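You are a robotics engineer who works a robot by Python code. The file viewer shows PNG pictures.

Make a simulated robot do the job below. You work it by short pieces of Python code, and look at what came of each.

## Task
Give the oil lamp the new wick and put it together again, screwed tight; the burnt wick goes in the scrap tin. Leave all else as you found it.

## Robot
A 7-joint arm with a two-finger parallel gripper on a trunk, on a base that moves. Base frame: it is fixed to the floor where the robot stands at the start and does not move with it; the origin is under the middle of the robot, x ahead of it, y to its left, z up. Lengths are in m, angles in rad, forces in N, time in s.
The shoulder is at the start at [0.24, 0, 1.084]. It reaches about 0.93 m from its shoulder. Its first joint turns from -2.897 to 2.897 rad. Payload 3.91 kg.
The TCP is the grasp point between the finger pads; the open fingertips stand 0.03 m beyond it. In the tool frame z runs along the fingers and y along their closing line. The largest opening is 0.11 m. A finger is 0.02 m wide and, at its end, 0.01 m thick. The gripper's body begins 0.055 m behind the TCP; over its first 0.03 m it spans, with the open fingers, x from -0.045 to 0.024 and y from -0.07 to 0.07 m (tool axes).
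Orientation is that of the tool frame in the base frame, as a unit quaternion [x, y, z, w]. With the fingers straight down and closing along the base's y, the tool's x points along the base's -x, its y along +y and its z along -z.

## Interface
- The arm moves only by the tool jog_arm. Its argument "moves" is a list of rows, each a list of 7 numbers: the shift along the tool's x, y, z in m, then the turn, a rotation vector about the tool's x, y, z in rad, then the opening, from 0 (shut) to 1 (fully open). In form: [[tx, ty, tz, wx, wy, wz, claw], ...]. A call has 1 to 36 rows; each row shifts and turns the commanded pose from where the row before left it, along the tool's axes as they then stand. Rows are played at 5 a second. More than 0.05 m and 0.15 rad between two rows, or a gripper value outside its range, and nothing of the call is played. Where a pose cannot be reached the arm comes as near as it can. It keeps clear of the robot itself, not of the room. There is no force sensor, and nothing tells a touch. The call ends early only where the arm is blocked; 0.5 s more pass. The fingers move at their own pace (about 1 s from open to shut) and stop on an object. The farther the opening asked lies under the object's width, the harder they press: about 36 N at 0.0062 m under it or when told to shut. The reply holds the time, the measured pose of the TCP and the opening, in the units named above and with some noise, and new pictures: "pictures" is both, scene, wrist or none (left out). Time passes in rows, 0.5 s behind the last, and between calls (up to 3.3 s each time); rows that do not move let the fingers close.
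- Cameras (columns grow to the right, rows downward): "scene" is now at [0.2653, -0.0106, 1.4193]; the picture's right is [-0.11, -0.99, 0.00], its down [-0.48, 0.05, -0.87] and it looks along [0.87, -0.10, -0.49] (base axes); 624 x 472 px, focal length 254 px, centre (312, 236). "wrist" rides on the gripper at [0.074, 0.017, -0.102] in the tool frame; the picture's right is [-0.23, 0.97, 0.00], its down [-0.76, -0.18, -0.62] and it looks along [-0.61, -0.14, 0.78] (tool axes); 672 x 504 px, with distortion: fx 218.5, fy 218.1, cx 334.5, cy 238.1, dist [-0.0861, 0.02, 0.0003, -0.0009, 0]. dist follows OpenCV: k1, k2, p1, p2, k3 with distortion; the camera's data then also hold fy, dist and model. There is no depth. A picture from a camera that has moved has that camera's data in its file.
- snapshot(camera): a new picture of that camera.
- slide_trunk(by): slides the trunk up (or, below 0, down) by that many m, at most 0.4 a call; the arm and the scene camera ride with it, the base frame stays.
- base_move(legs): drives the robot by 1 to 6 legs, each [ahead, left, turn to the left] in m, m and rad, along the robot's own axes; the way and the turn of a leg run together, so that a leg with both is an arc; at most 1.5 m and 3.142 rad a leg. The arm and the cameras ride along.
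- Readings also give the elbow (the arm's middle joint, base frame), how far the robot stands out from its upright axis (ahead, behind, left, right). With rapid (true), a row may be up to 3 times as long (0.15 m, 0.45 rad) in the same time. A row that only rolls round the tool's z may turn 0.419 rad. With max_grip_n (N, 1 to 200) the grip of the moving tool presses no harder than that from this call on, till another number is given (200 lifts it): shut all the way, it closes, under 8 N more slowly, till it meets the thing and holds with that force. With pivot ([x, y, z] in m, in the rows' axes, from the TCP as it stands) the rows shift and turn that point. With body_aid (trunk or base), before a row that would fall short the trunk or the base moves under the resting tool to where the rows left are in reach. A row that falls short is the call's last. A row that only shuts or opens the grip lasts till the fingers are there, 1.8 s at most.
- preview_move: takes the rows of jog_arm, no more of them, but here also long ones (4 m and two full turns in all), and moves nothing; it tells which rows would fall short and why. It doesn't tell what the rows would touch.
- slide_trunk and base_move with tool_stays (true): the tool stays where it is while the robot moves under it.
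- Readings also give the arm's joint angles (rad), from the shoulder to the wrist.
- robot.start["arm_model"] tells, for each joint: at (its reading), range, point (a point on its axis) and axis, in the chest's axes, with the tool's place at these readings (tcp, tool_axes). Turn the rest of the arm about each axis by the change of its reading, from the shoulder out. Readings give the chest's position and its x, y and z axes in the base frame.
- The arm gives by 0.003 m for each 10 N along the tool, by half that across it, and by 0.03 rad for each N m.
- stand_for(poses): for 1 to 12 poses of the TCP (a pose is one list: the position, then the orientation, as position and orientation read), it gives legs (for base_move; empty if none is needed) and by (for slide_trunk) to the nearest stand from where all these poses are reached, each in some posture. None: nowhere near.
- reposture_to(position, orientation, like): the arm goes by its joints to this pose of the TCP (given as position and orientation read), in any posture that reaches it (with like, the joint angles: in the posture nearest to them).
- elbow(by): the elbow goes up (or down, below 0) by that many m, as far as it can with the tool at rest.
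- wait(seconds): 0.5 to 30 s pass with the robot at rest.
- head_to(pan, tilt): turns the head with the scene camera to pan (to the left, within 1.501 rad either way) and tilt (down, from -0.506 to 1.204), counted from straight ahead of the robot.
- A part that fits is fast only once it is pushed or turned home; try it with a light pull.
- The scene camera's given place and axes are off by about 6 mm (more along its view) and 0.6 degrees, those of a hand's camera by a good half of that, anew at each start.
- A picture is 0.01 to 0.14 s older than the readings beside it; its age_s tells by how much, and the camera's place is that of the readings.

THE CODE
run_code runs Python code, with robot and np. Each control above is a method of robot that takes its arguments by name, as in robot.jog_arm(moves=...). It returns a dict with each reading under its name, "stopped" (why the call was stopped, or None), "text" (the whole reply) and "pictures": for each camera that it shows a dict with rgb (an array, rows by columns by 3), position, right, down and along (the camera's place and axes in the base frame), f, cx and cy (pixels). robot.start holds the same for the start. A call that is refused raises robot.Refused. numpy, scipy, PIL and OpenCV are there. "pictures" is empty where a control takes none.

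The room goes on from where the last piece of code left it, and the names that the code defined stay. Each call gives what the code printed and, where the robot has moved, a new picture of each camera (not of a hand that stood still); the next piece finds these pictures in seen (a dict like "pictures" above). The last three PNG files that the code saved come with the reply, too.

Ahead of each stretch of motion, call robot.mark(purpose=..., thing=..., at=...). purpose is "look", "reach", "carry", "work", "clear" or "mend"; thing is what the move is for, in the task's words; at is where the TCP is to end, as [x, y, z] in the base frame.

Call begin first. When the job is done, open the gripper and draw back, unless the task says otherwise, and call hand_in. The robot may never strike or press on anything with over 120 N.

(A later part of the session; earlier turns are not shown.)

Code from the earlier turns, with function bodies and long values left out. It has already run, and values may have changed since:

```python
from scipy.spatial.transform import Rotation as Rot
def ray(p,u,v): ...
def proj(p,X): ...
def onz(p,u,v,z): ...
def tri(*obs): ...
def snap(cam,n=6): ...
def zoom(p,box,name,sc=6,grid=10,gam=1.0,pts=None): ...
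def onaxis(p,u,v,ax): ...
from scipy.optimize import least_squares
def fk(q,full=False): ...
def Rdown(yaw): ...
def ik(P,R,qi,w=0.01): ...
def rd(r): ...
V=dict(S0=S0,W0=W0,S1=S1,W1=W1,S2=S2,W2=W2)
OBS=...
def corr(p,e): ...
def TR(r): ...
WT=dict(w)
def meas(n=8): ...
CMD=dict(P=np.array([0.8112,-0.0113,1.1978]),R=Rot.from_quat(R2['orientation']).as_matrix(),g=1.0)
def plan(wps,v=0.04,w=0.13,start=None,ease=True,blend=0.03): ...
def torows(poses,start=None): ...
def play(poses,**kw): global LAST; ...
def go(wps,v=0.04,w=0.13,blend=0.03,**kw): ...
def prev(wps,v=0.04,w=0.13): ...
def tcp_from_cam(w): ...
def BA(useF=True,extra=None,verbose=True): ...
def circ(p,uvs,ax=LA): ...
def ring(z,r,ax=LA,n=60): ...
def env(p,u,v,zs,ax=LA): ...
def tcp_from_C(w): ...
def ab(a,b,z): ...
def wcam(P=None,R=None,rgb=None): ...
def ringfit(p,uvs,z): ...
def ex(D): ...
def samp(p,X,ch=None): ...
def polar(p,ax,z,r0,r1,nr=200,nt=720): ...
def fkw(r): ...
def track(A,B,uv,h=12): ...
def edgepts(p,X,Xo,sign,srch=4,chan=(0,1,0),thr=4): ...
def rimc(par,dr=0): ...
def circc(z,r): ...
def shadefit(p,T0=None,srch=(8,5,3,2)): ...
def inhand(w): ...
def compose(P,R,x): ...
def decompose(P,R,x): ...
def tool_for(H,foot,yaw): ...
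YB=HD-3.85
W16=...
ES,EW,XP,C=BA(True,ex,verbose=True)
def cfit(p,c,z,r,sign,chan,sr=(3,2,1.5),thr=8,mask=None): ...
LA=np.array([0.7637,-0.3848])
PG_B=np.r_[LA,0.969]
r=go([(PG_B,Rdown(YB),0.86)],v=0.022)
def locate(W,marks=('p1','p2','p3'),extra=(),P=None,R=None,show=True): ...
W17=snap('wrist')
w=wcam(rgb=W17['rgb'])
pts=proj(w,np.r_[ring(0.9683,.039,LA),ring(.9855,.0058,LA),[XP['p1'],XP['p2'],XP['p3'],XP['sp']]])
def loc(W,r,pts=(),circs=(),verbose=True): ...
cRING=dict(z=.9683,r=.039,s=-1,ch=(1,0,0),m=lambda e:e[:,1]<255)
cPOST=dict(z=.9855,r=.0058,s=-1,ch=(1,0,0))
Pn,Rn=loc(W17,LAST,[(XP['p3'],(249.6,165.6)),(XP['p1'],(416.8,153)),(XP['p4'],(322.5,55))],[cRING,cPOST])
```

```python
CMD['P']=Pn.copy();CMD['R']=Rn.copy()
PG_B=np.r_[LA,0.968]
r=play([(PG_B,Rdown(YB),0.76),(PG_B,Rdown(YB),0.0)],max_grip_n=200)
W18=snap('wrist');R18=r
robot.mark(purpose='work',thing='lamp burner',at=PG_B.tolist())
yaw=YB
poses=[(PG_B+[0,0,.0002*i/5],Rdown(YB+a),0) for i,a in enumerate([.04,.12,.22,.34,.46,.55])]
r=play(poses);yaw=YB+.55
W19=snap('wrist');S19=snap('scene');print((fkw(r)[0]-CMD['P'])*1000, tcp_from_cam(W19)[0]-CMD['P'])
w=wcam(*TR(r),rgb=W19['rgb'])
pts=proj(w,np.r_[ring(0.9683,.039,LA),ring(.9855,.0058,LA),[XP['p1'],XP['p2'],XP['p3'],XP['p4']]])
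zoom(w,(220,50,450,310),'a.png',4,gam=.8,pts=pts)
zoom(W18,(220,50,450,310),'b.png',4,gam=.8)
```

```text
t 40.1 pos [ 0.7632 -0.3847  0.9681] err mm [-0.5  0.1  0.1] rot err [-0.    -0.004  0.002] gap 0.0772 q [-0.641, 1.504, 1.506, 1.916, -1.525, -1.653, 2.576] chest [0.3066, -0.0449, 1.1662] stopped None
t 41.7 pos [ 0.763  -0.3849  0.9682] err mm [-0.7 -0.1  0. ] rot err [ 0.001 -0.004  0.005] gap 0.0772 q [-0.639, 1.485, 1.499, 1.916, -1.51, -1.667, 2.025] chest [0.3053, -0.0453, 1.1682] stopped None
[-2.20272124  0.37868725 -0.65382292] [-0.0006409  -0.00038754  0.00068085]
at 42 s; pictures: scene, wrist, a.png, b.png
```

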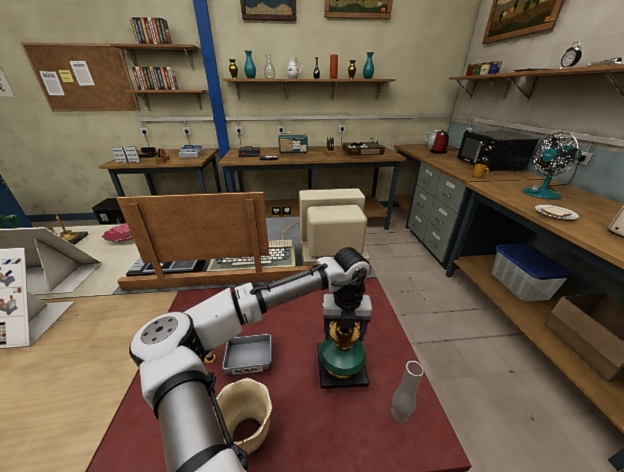

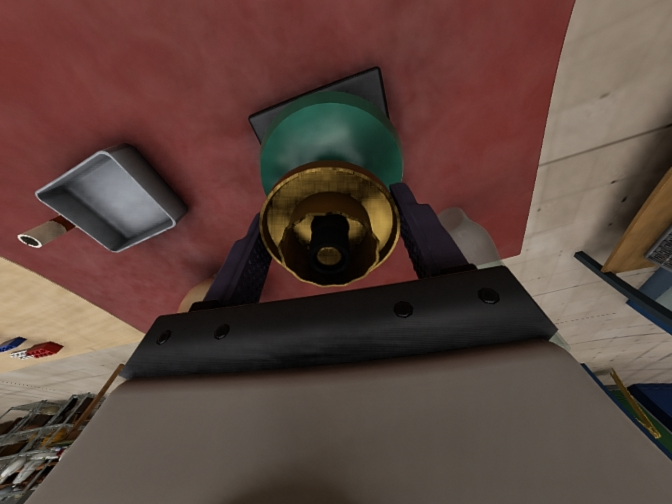

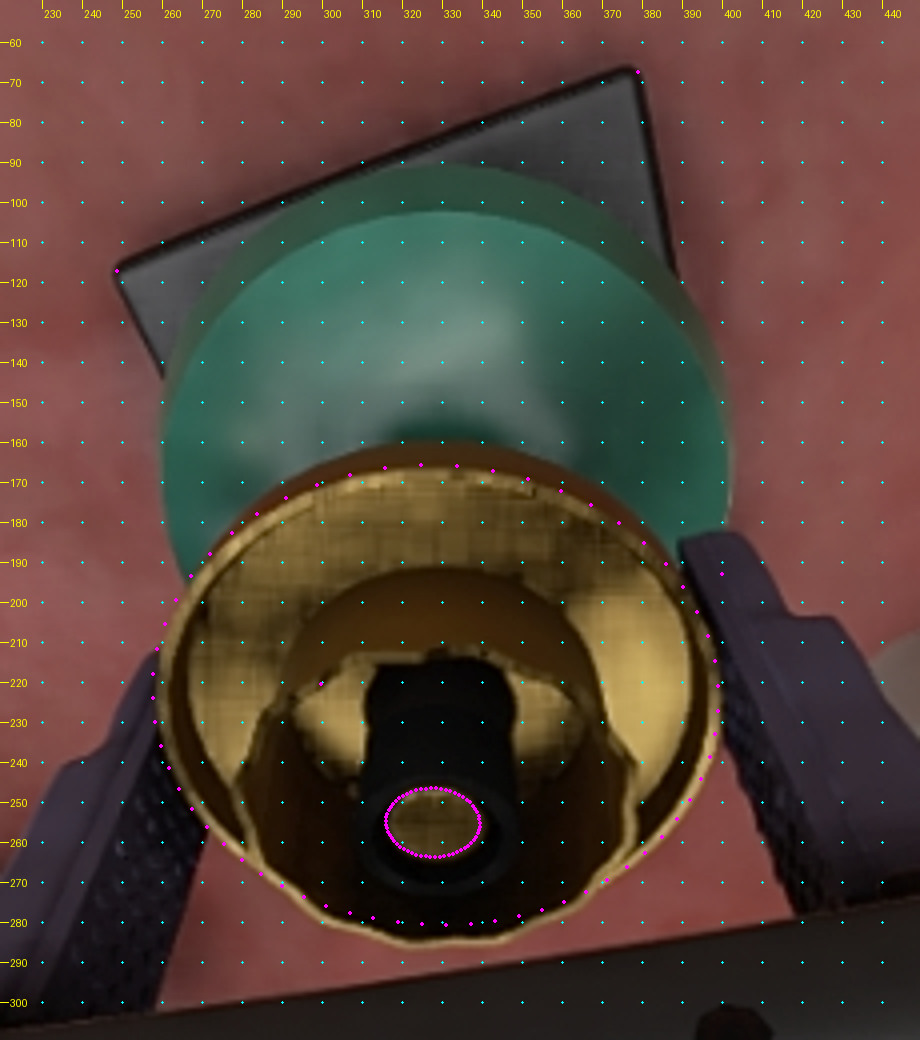

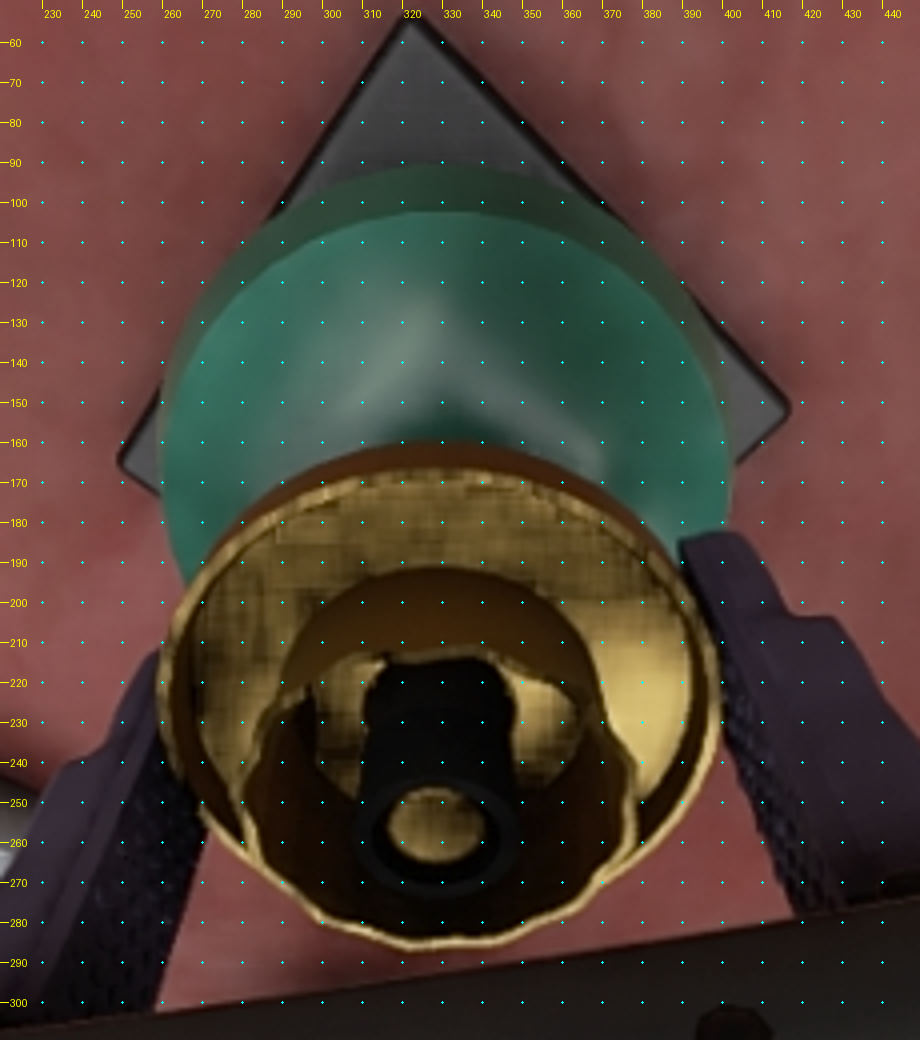

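```python
def screw(y0,y1,z0,z1,step=0.148,c=None):
    c=LA if c is None else c
    n=int(np.ceil(abs(y1-y0)/step+1));sp=np.ones(n);sp[0]=sp[-1]=.5;t=np.cumsum(sp)/sp.sum()
    return [(np.r_[c,z0+(z1-z0)*u],Rdown(y0+(y1-y0)*u),0) for u in t]
poses=screw(yaw,YB+5.35,CMD['P'][2],0.968+0.0036);print(len(poses))
robot.mark(purpose='work',thing='lamp burner',at=poses[-1][0].tolist())
r=play(poses);yaw=YB+5.35;print(r['text'])
W20=snap('wrist');S20=snap('scene');print((fkw(r)[0]-CMD['P'])*1000, tcp_from_cam(W20)[0]-CMD['P'])
w=wcam(*TR(r),rgb=W20['rgb'])
pts=proj(w,np.r_[ring(0.9683,.039,LA),ring(.9855,.0058,LA),[XP['p1'],XP['p2'],XP['p3'],XP['p4']]])
zoom(w,(220,50,450,310),'a.png',4,gam=.8,pts=pts)
print(track(W19,W20,np.array([(329,255),(329,167),(329,102),(329,285)],float),10).round(2))
```

```text
34
t 48.8 pos [ 0.7639 -0.3839  0.9692] err mm [ 0.2  0.9 -2.4] rot err [ 0.    -0.004  0.001] gap 0.0772 q [-0.635, 1.433, 1.45, 1.916, -1.477, -1.73, -2.768] chest [0.3072, -0.0447, 1.1651] stopped None
time_s: 48.8
position: [0.7639, -0.3839, 0.9692]
orientation: [-0.532, 0.847, -0.001, 0.002]
finger_gap: 0.0772
joint angles: [-0.635, 1.433, 1.45, 1.916, -1.477, -1.73, -2.768]
elbow: [0.7558, -0.0263, 1.1193]
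joints allow a turn about the tool's z of: [5.76, -0.175]
trunk travel left (down, up): [-0.681, 0.001]
robot x, y, heading: [0.1744, 0.011, -0.379]
stands out: [0.747, 0.34, 0.34, 0.34]
chest position: [0.3072, -0.0447, 1.1651]
chest axes: [[0.929, -0.3701, -0.0007], [0.3701, 0.929, 0.0004], [0.0005, -0.0006, 1.0]]
head pan, tilt: [-0.112, 0.508]
[ 0.18295889  2.03809805 -3.10149397] [ 2.84586538e-04 -7.91742633e-05 -1.88105163e-03]
[[  1.07  -1.31]
 [-12.81   1.11]
 [ 17.78  21.09]
 [ -0.16  -0.24]]
at 49 s; pictures: scene, wrist, a.png
```

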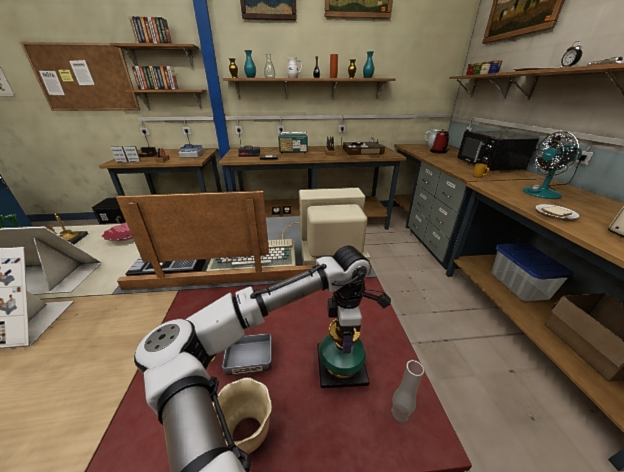

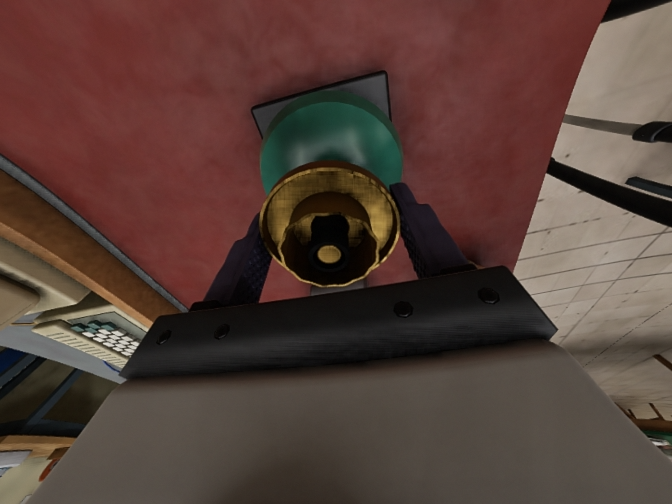

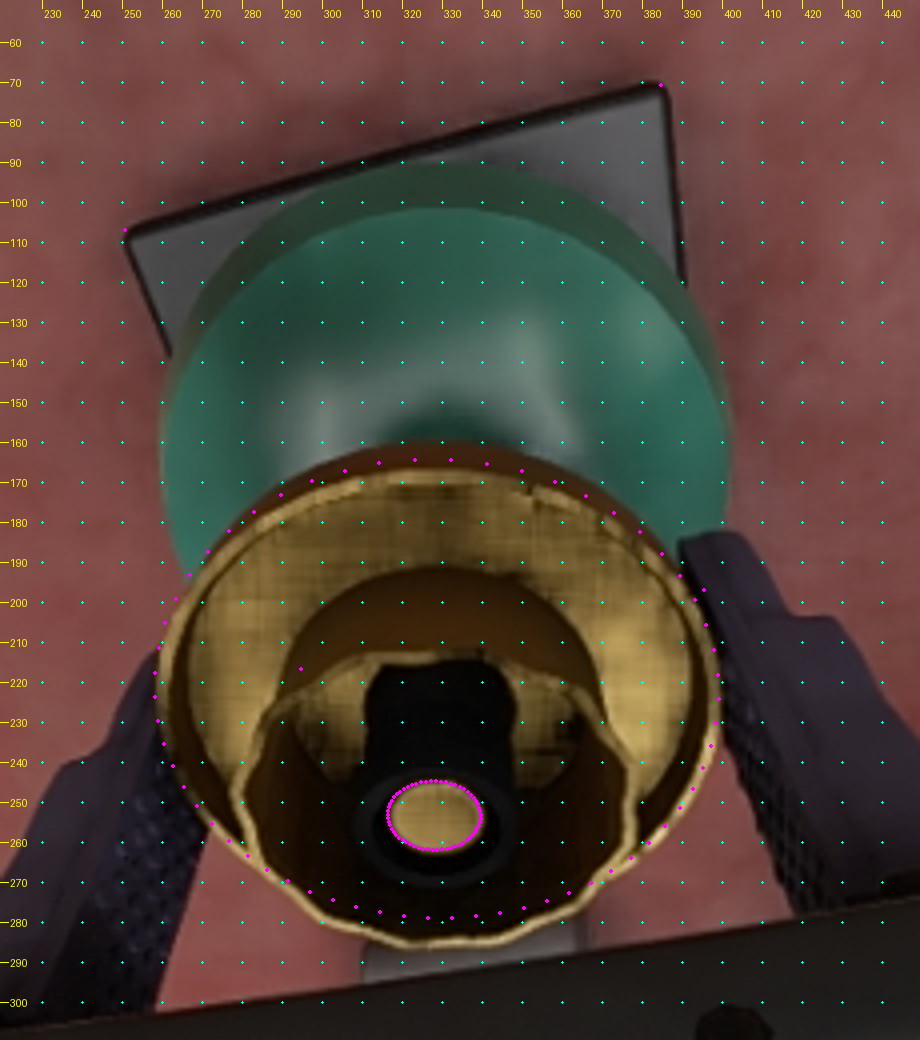

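```python
def roll(y0,y1,P,g,step=0.41):
    n=int(np.ceil(abs(y1-y0)/step+1));sp=np.ones(n);sp[0]=sp[-1]=.5;t=np.cumsum(sp)/sp.sum()
    return [(P,Rdown(y0+(y1-y0)*u),g) for u in t]
TURN=5.35
Pz=np.r_[LA,0.9697]
y2=yaw-5.55
poses=[(Pz,Rdown(yaw),0),(Pz,Rdown(yaw),0.86)]+roll(yaw,y2,Pz,0.86)
robot.mark(purpose='work',thing='lamp burner',at=Pz.tolist())
r=play(poses);yaw=y2
W21=snap('wrist');print((fkw(r)[0]-CMD['P'])*1000, tcp_from_cam(W21)[0]-CMD['P'])
Pn,Rn=loc(W21,r,[],[cPOST,dict(z=.8975,r=.0577,s=-1,ch=(0,1,0),thr=4,m=lambda e:e[:,1]<135)])
w=wcam(Pn,Rn,rgb=W21['rgb'])
for z in [.9683,.970,.972]: print(z,cfit(w,LA,z,.039,-1,(1,0,0),mask=lambda e:e[:,1]<255))
pts=proj(w,np.r_[ring(0.9683,.039,LA),ring(.9855,.0058,LA),[XP['p1'],XP['p2'],XP['p3'],XP['p4']]])
zoom(w,(220,50,450,310),'a.png',4,gam=.8,pts=pts)
```

```text
t 52.9 pos [ 0.7644 -0.3828  0.9699] err mm [0.7 2.  0.2] rot err [ 0.002 -0.001  0.   ] gap 0.0947 q [-0.642, 1.517, 1.52, 1.913, -1.536, -1.637, 2.782] chest [0.3067, -0.0462, 1.1693] stopped None
[ 0.03892412  0.07565632 -0.42600851] [ 0.00054069 -0.00067576 -0.00210326]
loc [ 0.7641 -0.3839  0.9696] -cmd mm [ 0.4  0.9 -0.1] rot [ 0.0012 -0.0012 -0.001 ] vs readings [-0.   0.5  0.7  0.1 -0.1 -0. ]
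  res [] [(144, 0.28), (41, 0.09)]
0.9683 (array([ 0.76362176, -0.38358823,  0.03939581]), np.float64(0.09990338953882134), np.int64(83))
0.97 (array([ 0.76365443, -0.38488999,  0.0387101 ]), np.float64(0.0992063225651247), np.int64(83))
0.972 (array([ 0.76369728, -0.38641727,  0.03790549]), np.float64(0.09362601968413915), np.int64(83))
at 53 s; pictures: scene, wrist, a.png
```

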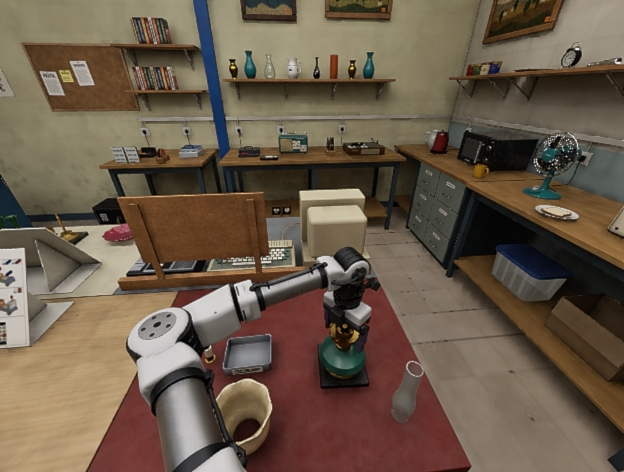

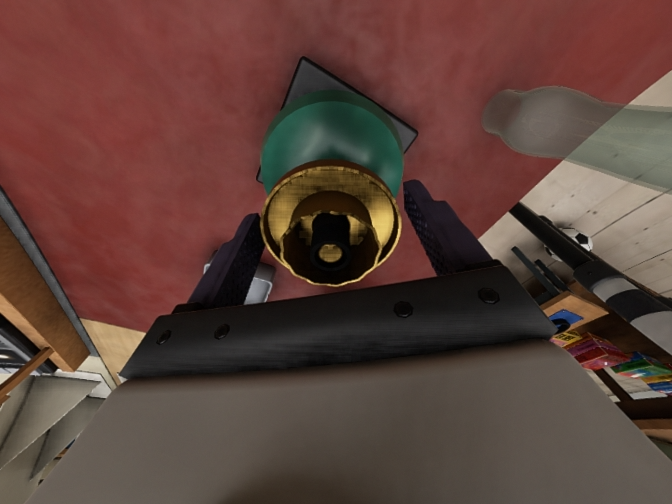

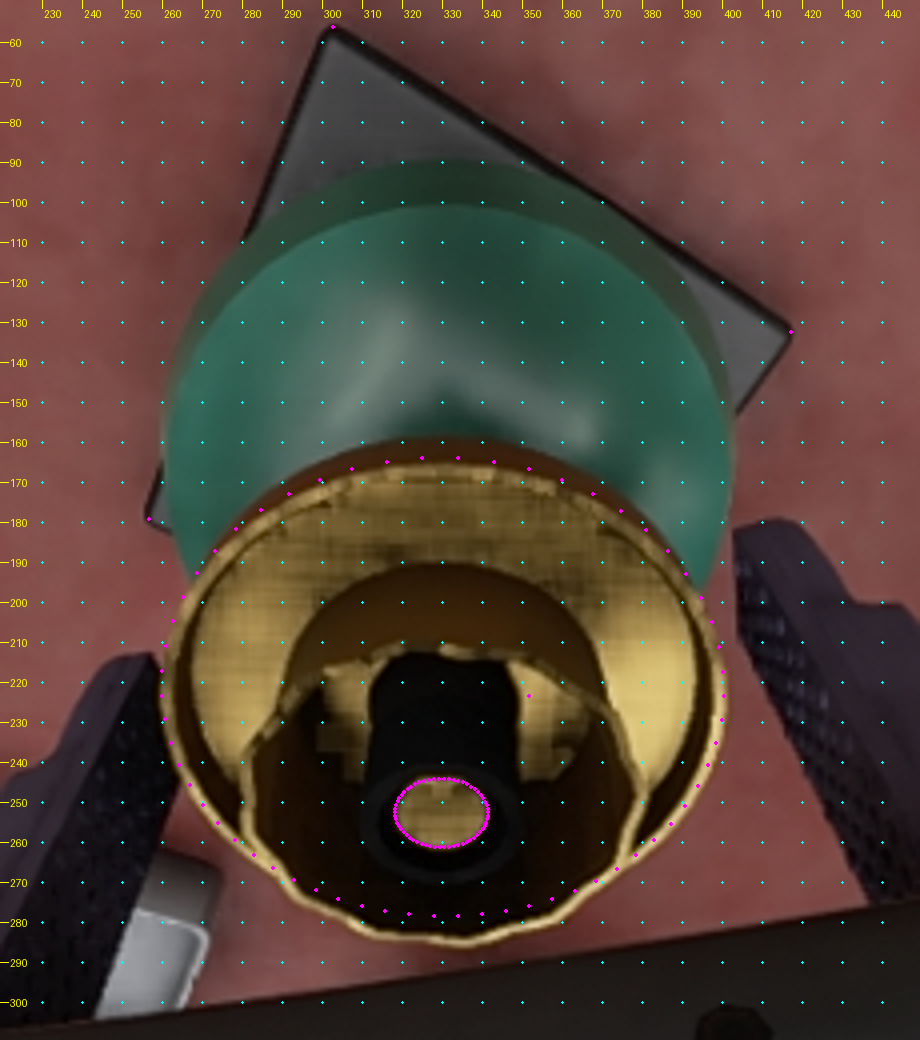

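```python
CMD['P']=Pn.copy()
Pz=np.r_[LA,0.9697]
poses=[(Pz,Rdown(yaw),0.76),(Pz,Rdown(yaw),0.0)]+screw(yaw,yaw+3.0,0.9705,0.9697+0.001+0.0022)
robot.mark(purpose='work',thing='lamp burner',at=poses[-1][0].tolist())
r=play(poses);yaw+=3.0;TURN+=3.0
cFONT=dict(z=.8975,r=.0577,s=-1,ch=(0,1,0),thr=4,m=lambda e:e[:,1]<135)
W22=snap('wrist');print((fkw(r)[0]-CMD['P'])*1000, tcp_from_cam(W22)[0]-CMD['P'])
Pn,Rn=loc(W22,r,[],[cPOST,cFONT])
w=wcam(Pn,Rn,rgb=W22['rgb'])
for z in [.970,.972]: print(z,cfit(w,LA,z,.039,-1,(1,0,0),sr=(5,2,1.5),mask=lambda e:e[:,1]<255))
pts=proj(w,np.r_[ring(0.9683,.039,LA),ring(.9855,.0058,LA),[XP['p1'],XP['p2'],XP['p3'],XP['p4']]])
zoom(w,(220,50,450,310),'a.png',4,gam=.8,pts=pts)
```

```text
t 58.3 pos [ 0.7645 -0.3843  0.9686] err mm [ 0.8  0.5 -4.3] rot err [ 0.001  0.004 -0.005] gap 0.078 q [-0.639, 1.492, 1.491, 1.913, -1.525, -1.67, -0.216] chest [0.308, -0.0455, 1.1652] stopped None
[ 0.38980306  0.32928222 -3.82319436] [-8.44557779e-05  1.56314421e-04 -3.31723924e-03]
loc [ 0.7636 -0.3846  0.9691] -cmd mm [-0.1  0.2 -3.8] rot [ 0.0007  0.0027 -0.0036] vs readings [-0.4 -0.2  0.   1.6 -0.5 -0. ]
  res [] [(144, 0.39), (39, 0.17)]
0.97 (array([ 0.76367327, -0.38538374,  0.03897239]), np.float64(0.1011467293120459), np.int64(83))
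0.972 (array([ 0.7638699 , -0.38382577,  0.03815838]), np.float64(0.10431195662288298), np.int64(83))
at 58 s; pictures: scene, wrist, a.png
```

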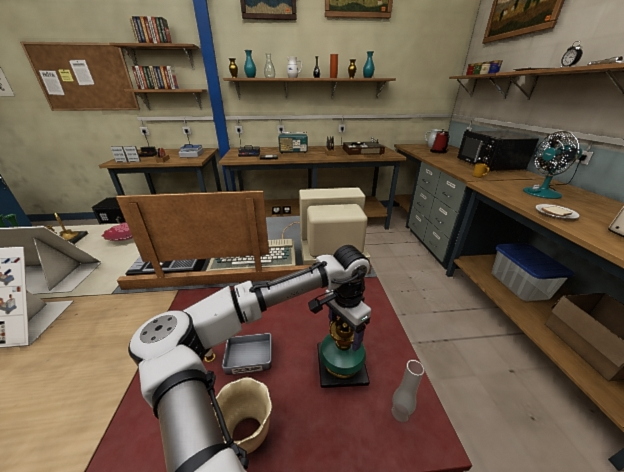

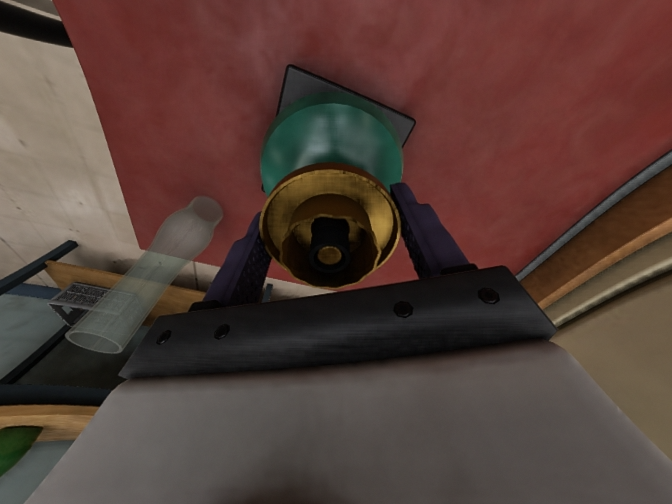

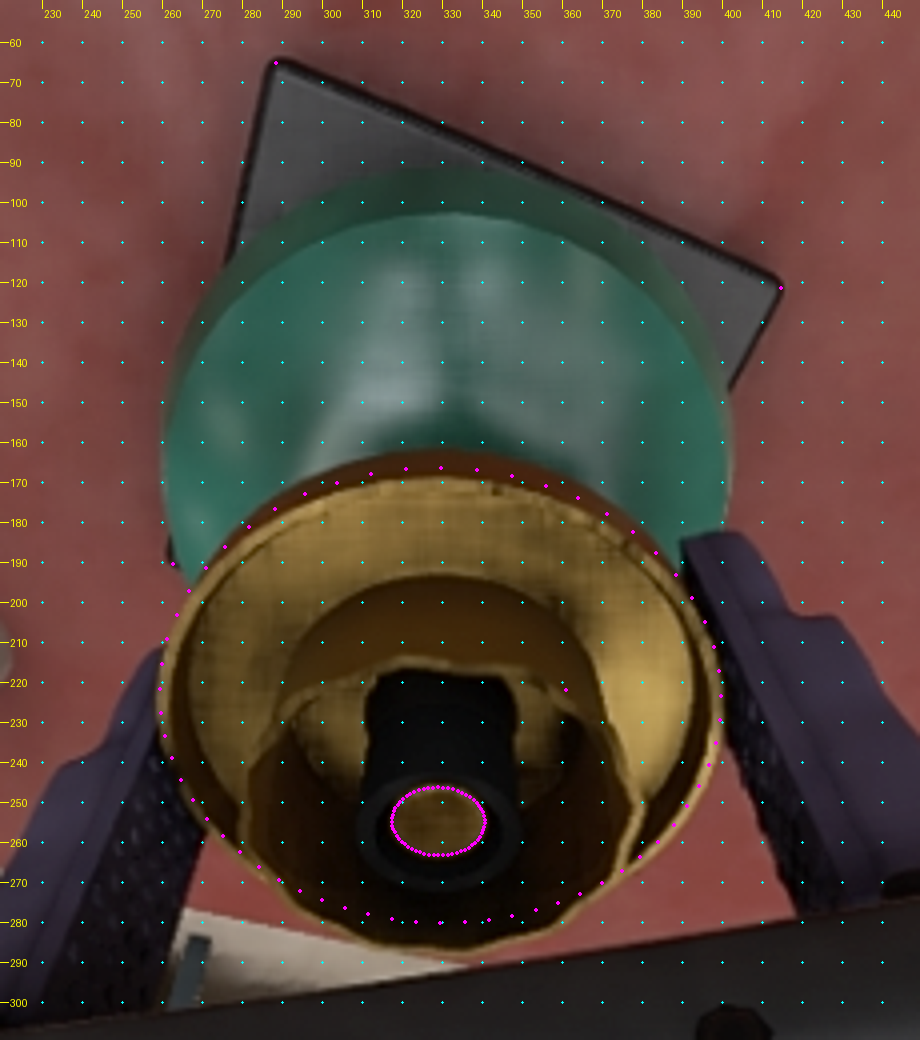

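```python
poses=screw(yaw,yaw+2.6,0.9727,0.9730)
r=play(poses);yaw+=2.6;TURN+=2.6
def ringz(W,r):
    Pn,Rn=loc(W,r,[],[cPOST,cFONT]);w=wcam(Pn,Rn,rgb=W['rgb'])
    zs=np.array([.969,.973]);d=[(cfit(w,LA,z,.039,-1,(1,0,0),sr=(6,2,1.5),mask=lambda e:e[:,1]<255)[0][:2]-LA)@Rn[:2,0] for z in zs]
    z=zs[0]-d[0]*(zs[1]-zs[0])/(d[1]-d[0]);print('ring top z',round(z,4),'in hand',round(z-Pn[2],4));return Pn,Rn,w,z
W23=snap('wrist');print((fkw(r)[0]-CMD['P'])*1000, tcp_from_cam(W23)[0]-CMD['P'])
Pn,Rn,w,z=ringz(W23,r)
pts=proj(w,np.r_[ring(0.9683,.039,LA),ring(.9855,.0058,LA),[XP['p1'],XP['p2'],XP['p3'],XP['p4']]])
zoom(w,(220,50,450,310),'a.png',4,gam=.8,pts=pts)
```

```text
t 62.4 pos [ 0.7634 -0.3839  0.9709] err mm [-0.3  0.9 -2.1] rot err [-0.003 -0.002 -0.003] gap 0.078 q [-0.634, 1.45, 1.463, 1.915, -1.491, -1.712, -2.817] chest [0.3078, -0.0458, 1.1659] stopped None
[-0.1549788  -0.19148639 -3.79999967] [-0.00078151 -0.00141797 -0.00269455]
loc [ 0.7636 -0.3851  0.9701] -cmd mm [-0.1 -0.3 -2.9] rot [-0.0009 -0.0015 -0.002 ] vs readings [ 0.3 -0.1  0.   0.1  0.2 -0. ]
  res [] [(144, 0.08), (40, 0.13)]
ring top z 0.9716 in hand 0.0014
at 62 s; pictures: scene, wrist, a.png
```

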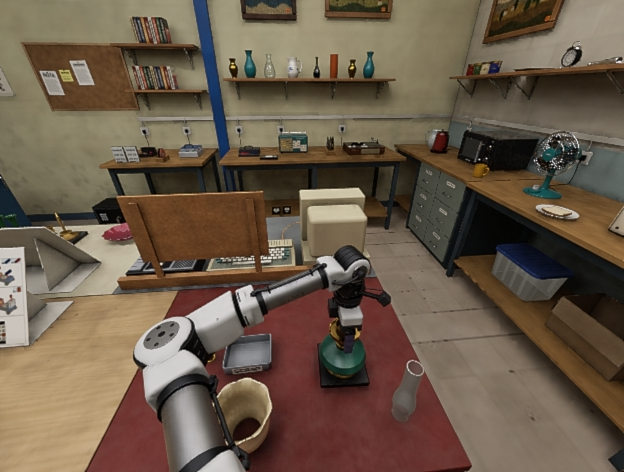

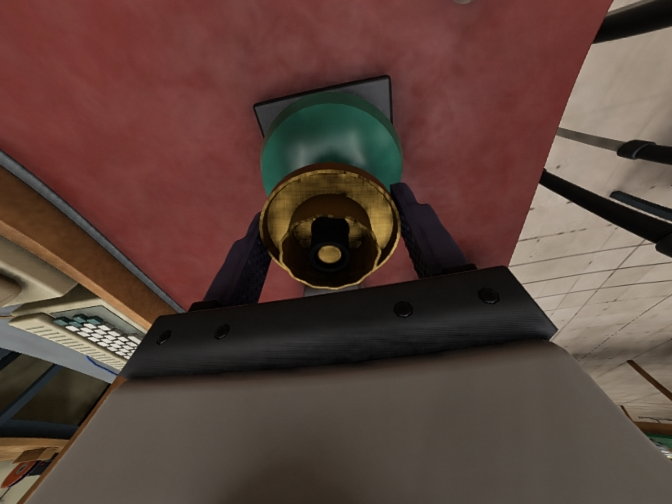

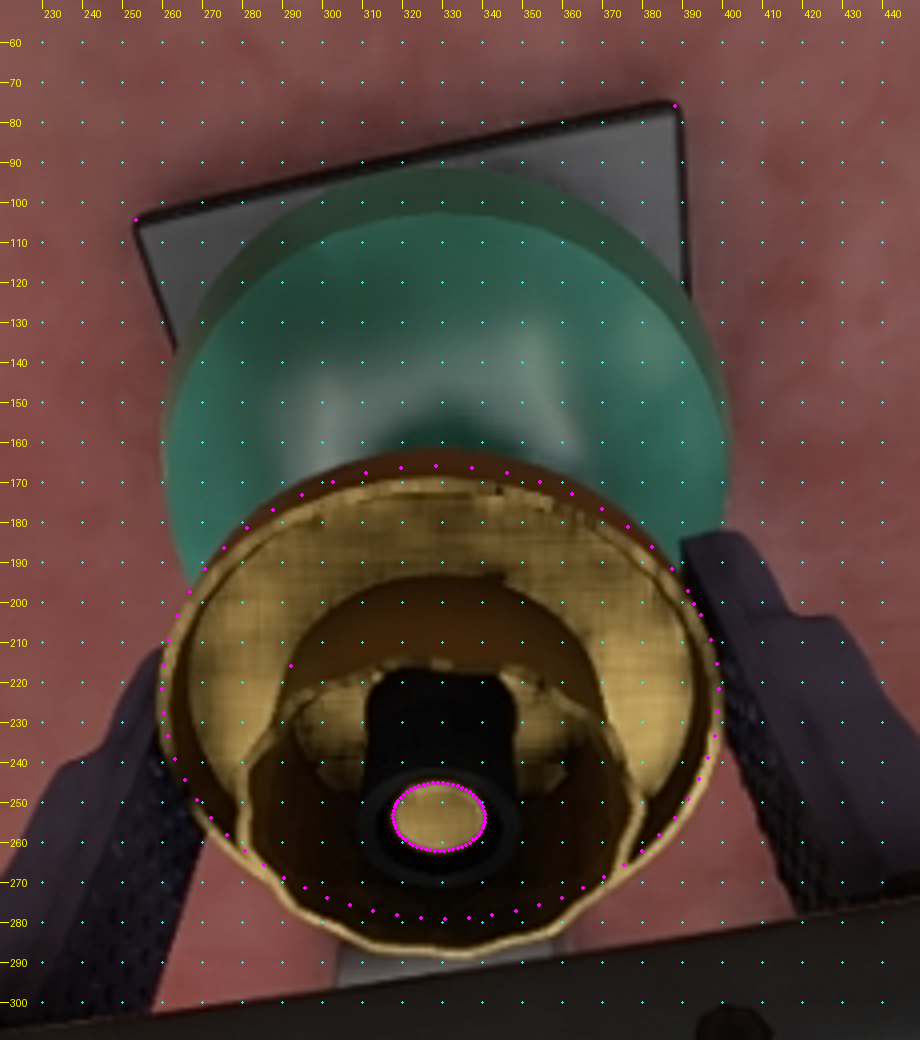

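```python
Pz=np.r_[LA,0.9718]
y2=yaw-5.6
poses=[(Pz,Rdown(yaw),0),(Pz,Rdown(yaw),0.86)]+roll(yaw,y2,Pz,0.86)
robot.mark(purpose='work',thing='lamp burner',at=Pz.tolist())
r=play(poses);yaw=y2
W24=snap('wrist');Pn,Rn,w,z=ringz(W24,r)
if abs(z-0.9716)<0.001 and np.linalg.norm((Pn-CMD['P'])[:2])<0.002:
    CMD['P']=Pn.copy()
    Pz=np.r_[LA,0.9715]
    poses=[(Pz,Rdown(yaw),0.76),(Pz,Rdown(yaw),0.0)]+screw(yaw,yaw+2.2,0.9725,0.9715+0.0007+0.0022)
    r=play(poses);yaw+=2.2;TURN+=2.2
    W25=snap('wrist');Pn,Rn,w,z=ringz(W25,r);print(TURN,'expected in thread',0.9683+TURN*0.000305)
pts=proj(w,np.r_[ring(0.9683,.039,LA),ring(.9855,.0058,LA),[XP['p1'],XP['p2'],XP['p3'],XP['p4']]])
zoom(w,(220,50,450,310),'a.png',4,gam=.8,pts=pts)
```

```text
t 66.8 pos [ 0.7634 -0.3834  0.9712] err mm [-0.3  1.4 -0.6] rot err [-0.002  0.001  0.002] gap 0.095 q [-0.641, 1.518, 1.52, 1.913, -1.538, -1.637, 2.779] chest [0.3079, -0.0446, 1.1702] stopped None
loc [ 0.7637 -0.3847  0.9705] -cmd mm [-0.   0.1 -1.3] rot [0.0003 0.0002 0.0023] vs readings [-0.3 -0.4 -0.2  0.2 -0.1 -0. ]
  res [] [(144, 0.24), (40, 0.08)]
ring top z 0.9716 in hand 0.0011
t 71.1 pos [ 0.7637 -0.3834  0.9738] err mm [ 0.   1.4 -0.6] rot err [-0.004 -0.002 -0.003] gap 0.0783 q [-0.644, 1.511, 1.504, 1.92, -1.532, -1.648, 0.579] chest [0.308, -0.0447, 1.1702] stopped None
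loc [ 0.7636 -0.3836  0.9738] -cmd mm [-0.1  1.2 -0.6] rot [-0.0058 -0.0037 -0.002 ] vs readings [-0.5  0.  -0.5  0.  -0.4 -0. ]
  res [] [(144, 0.16), (40, 0.1)]
ring top z 0.972 in hand -0.0018
13.149999999999999 expected in thread 0.97231075
at 71 s; pictures: scene, wrist, a.png
```

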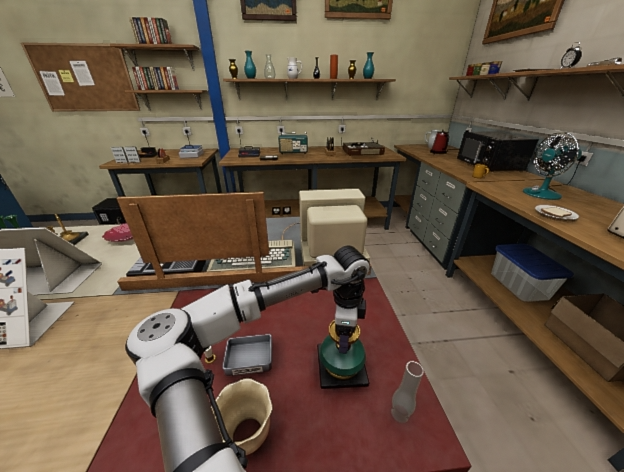

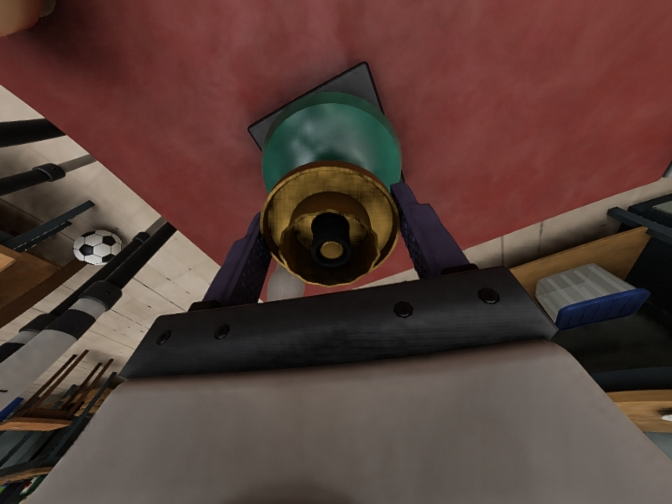

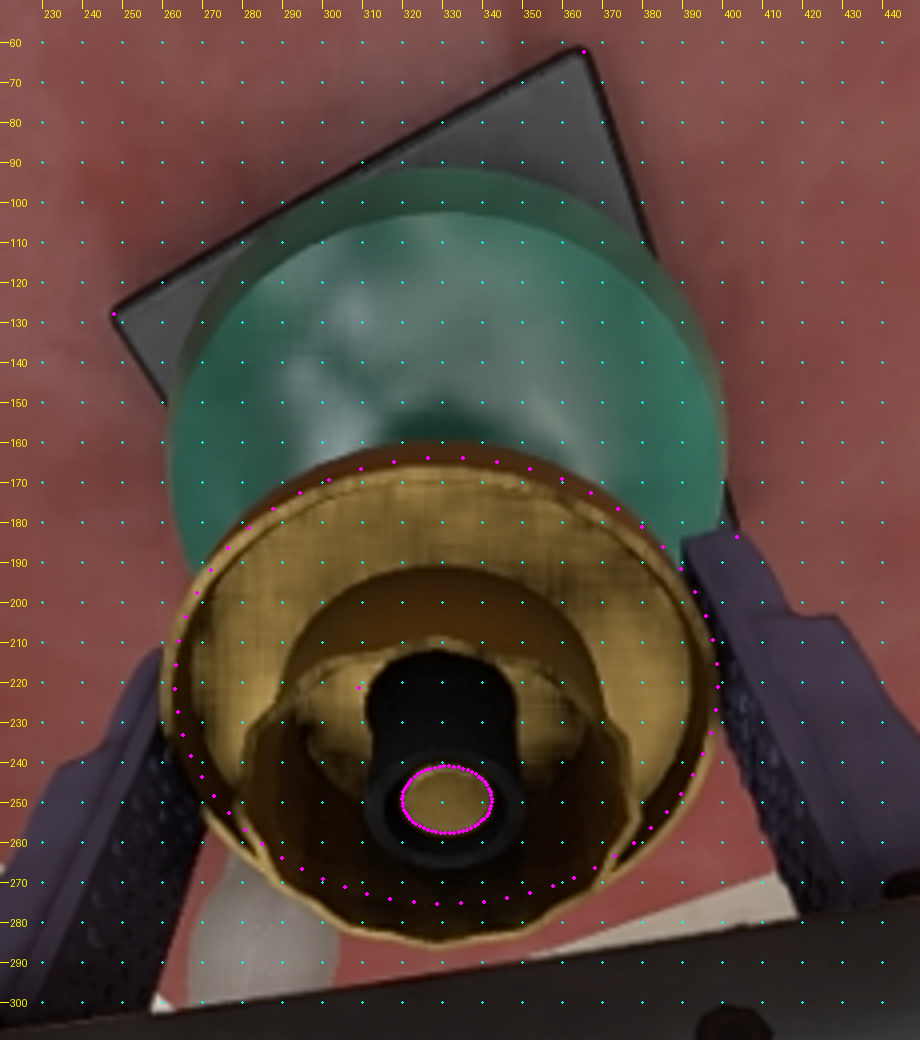

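```python
CMD['P']=Pn.copy();CMD['R']=Rn.copy()
robot.mark(purpose='carry',thing='lamp burner',at=[*LA,1.06])
r=go([(np.r_[LA,0.9758],Rdown(yaw),0),(np.r_[LA,0.981],Rdown(yaw),0)],v=[0.002,0.003])
W26=snap('wrist');Pn,Rn=loc(W26,r,[],[cPOST,cFONT]);w=wcam(Pn,Rn,W26['rgb'])
c=inhand(W26)
pts=proj(w,np.r_[ring(.9855,.0058,LA),[XP['p1'],XP['p2'],XP['p3'],XP['p4']]])
zoom(w,(220,50,450,310),'a.png',4,gam=.6,pts=pts)
```

```text
t 72.5 pos [ 0.7635 -0.3847  0.9813] err mm [-0.2  0.1  0.3] rot err [0.009 0.004 0.003] gap 0.0783 q [-0.63, 1.522, 1.492, 1.902, -1.553, -1.67, 0.579] chest [0.3079, -0.0446, 1.1702] stopped None
loc [ 0.7637 -0.3854  0.9815] -cmd mm [-0.  -0.6  0.5] rot [0.0084 0.0033 0.0012] vs readings [-0.2 -0.4 -0.3  0.  -0.2  0. ]
  res [] [(144, 0.11), (43, 0.11)]
at 73 s; pictures: scene, wrist, a.png
```

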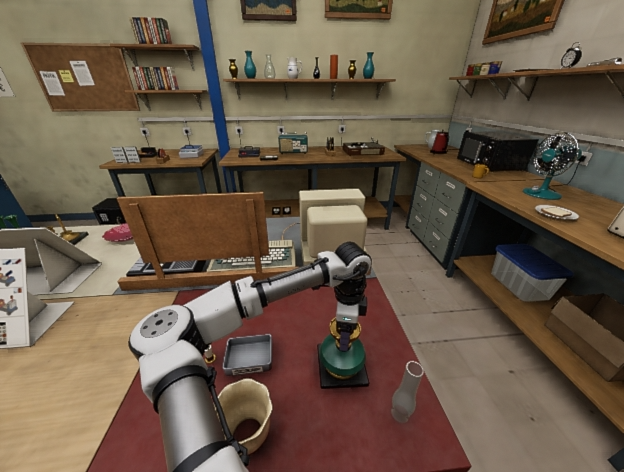

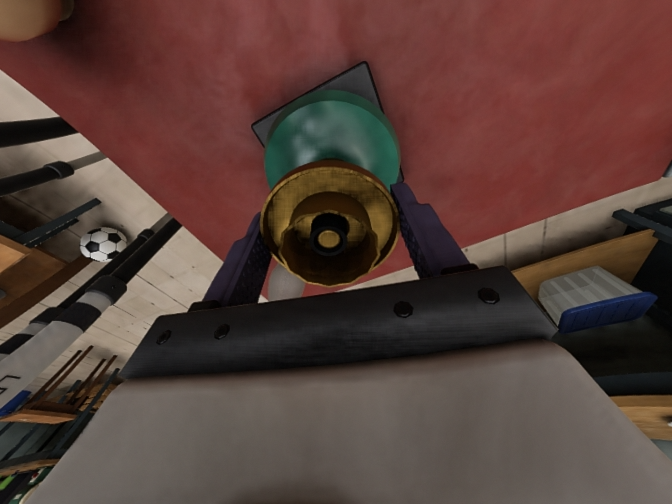

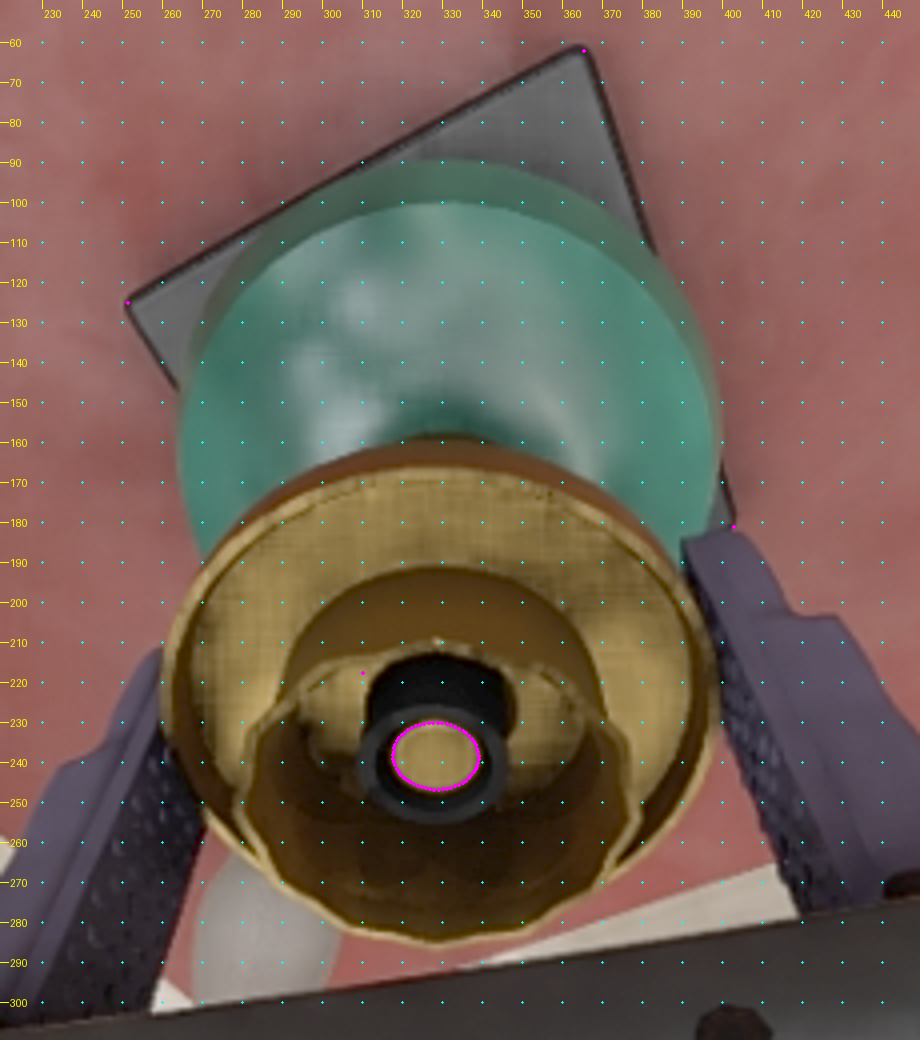

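```python
CMD['P']=Pn.copy();CMD['R']=Rn.copy()
r=go([(np.r_[LA,0.99],Rdown(yaw),0),(np.r_[LA,1.06],Rdown(yaw),0)],v=[0.006,0.014])
W27=snap('wrist');S27=snap('scene');print((fkw(r)[0]-CMD['P'])*1000, tcp_from_cam(W27)[0]-CMD['P'])
zoom(W27,(220,50,450,310),'a.png',4,gam=.6)
zoom(S27,(305,280,395,390),'b.png',10,gam=.6)
print(circ(C['W7'],[(432.6,264),(440,255),(453,249.8),(465,253.5)],LA),circ(C['W7'],[(441.5,263.5),(450,257.5),(458,256.3),(468,259)],LA))
```

```text
t 74.6 pos [ 0.7645 -0.3861  1.0613] err mm [ 0.8 -1.3  1.3] rot err [-0.002 -0.001 -0.001] gap 0.0783 q [-0.627, 1.663, 1.375, 1.871, -1.717, -1.728, 0.585] chest [0.3072, -0.0451, 1.1635] stopped None
[0.95134894 0.42658875 0.34654631] [ 0.00171415 -0.00092304  0.00064826]
(array([1.097 , 0.2318]), np.float64(0.0)) (array([1.097 , 0.2318]), np.float64(0.0))
at 75 s; pictures: scene, wrist, a.png, b.png
```

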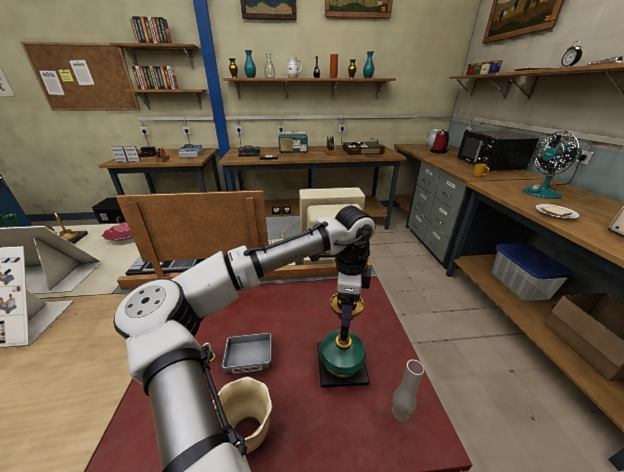

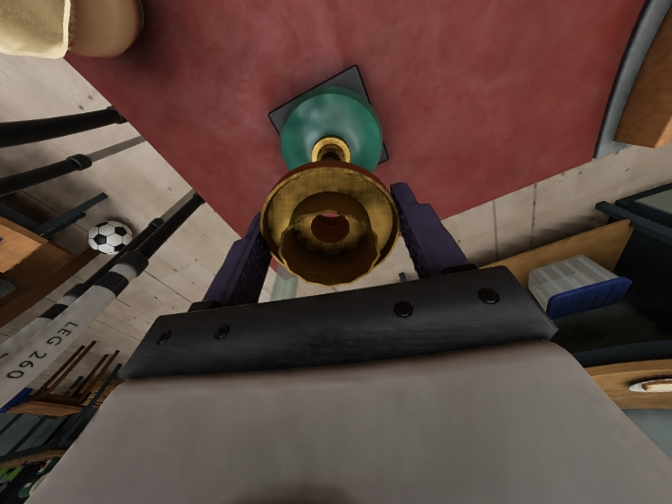

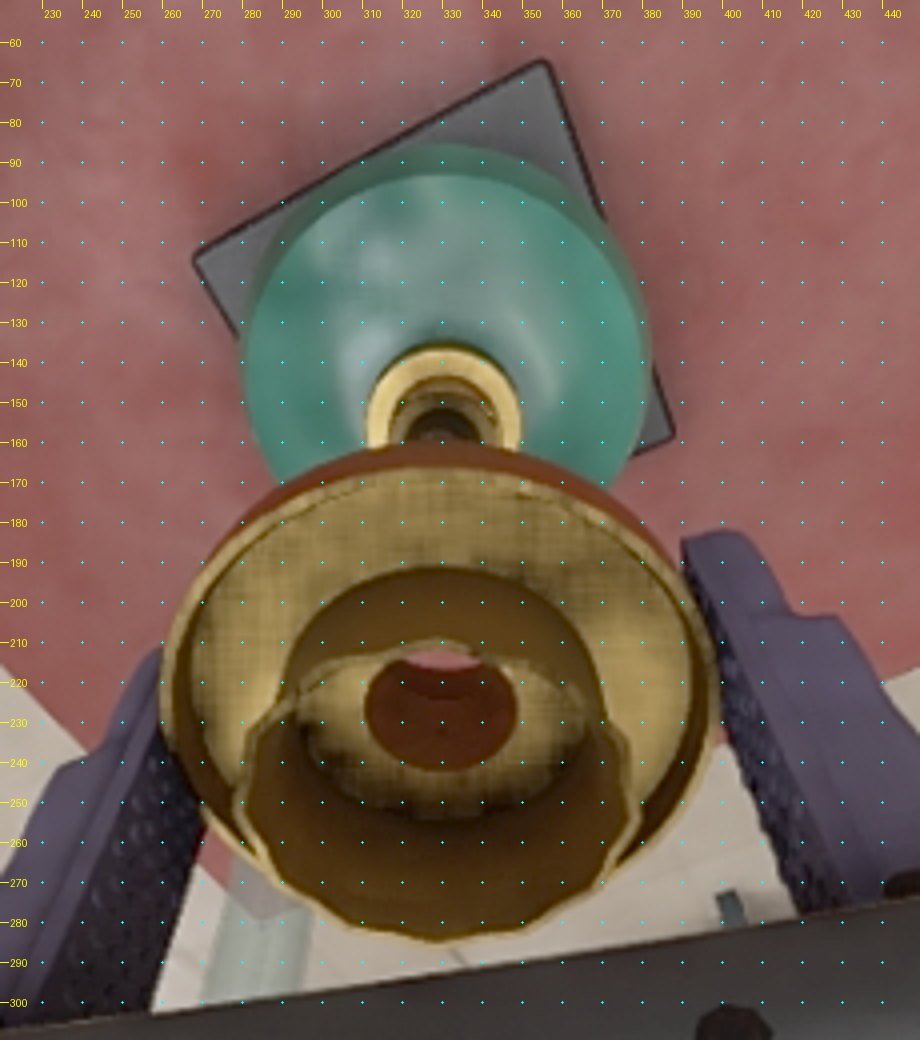

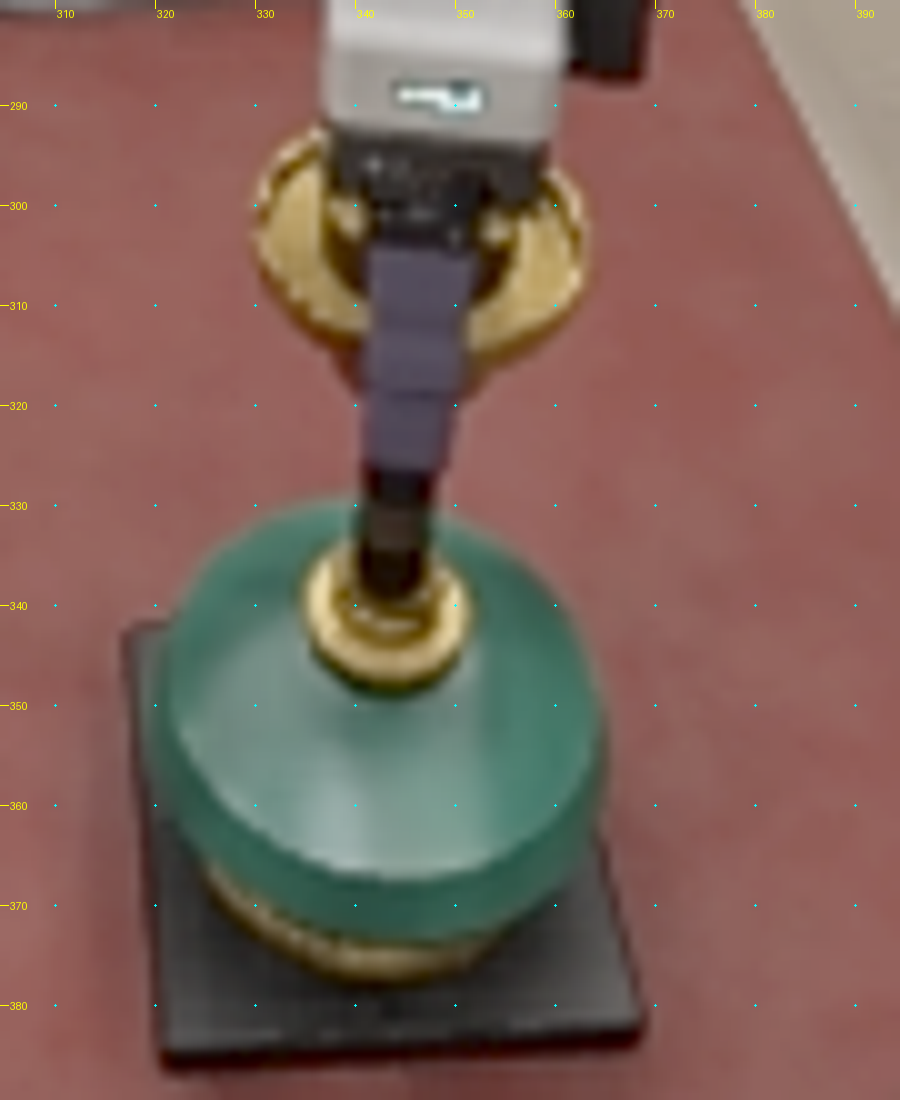

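```python
def circ(p,uvs,ax=None,z0=.93):
    ax=LA if ax is None else ax
    def f(x): return [np.linalg.norm(onz(p,u,v,x[0])[:2]-ax)-x[1] for u,v in uvs]
    s=least_squares(f,[z0,.02],bounds=([.8,0],[z0+.08,.1]),x_scale=1e-3);return s.x.round(4),np.abs(s.fun).max().round(4)
print('collar foot',circ(C['W7'],[(432.6,264),(440,255),(453,249.8),(465,253.5)]),'collar top',circ(C['W7'],[(441.5,263.5),(450,257.5),(458,256.3),(468,259)]))
Pn,Rn=loc(W27,LAST,[(XP['p2'],(267.8,114.3)),(XP['p3'],(356,64.5)),(XP['p4'],(388,158))],[dict(cFONT,m=lambda e:e[:,1]<120)])
w=wcam(Pn,Rn,W27['rgb'])
print('collar top',circ(w,[(311,157),(349.8,157),(330.3,136.2),(316,143),(344.5,143)]),'neck',circ(w,[(316.8,157),(343.8,157),(330.3,143.2)]))
s=corr(S27,ES);print('scene collar',circ(s,[(335,339),(351.5,341),(343.5,347.6)]))
c=inhand(W27)
for d in [0.0,0.001,0.002]: print(d,cfit(c,[0,0],d,.039,-1,(1,0,0),sr=(5,2,1.5),mask=lambda e:e[:,1]<255))
zoom(W27,(300,120,360,180),'a.png',14,gam=.7)
```

```text
collar foot (array([0.9129, 0.0205]), np.float64(0.0005)) collar top (array([0.9231, 0.0196]), np.float64(0.0008))
loc [ 0.7646 -0.385   1.0607] -cmd mm [ 0.9 -0.2  0.7] rot [-0.0025 -0.0004 -0.0015] vs readings [-0.3  0.4 -0.1 -0.2  0.4 -0.6]
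  res [[0.3, -0.4], [-0.3, 0.8], [-0.1, 1.1]] [(44, 0.11)]
collar top (array([0.9228, 0.0207]), np.float64(0.0004)) neck (array([0.9241, 0.0144]), np.float64(0.0004))
scene collar (array([0.9226, 0.0219]), np.float64(0.0006))
0.0 (array([0.00045168, 0.00015185, 0.03860522]), np.float64(0.09434717732700007), np.int64(72))
0.001 (array([-2.90942015e-04, -4.75142821e-05,  3.90084706e-02]), np.float64(0.09574890471462724), np.int64(72))
0.002 (array([-0.00102106, -0.00024438,  0.03939732]), np.float64(0.08920587430801266), np.int64(72))
at 75 s; pictures: a.png
```

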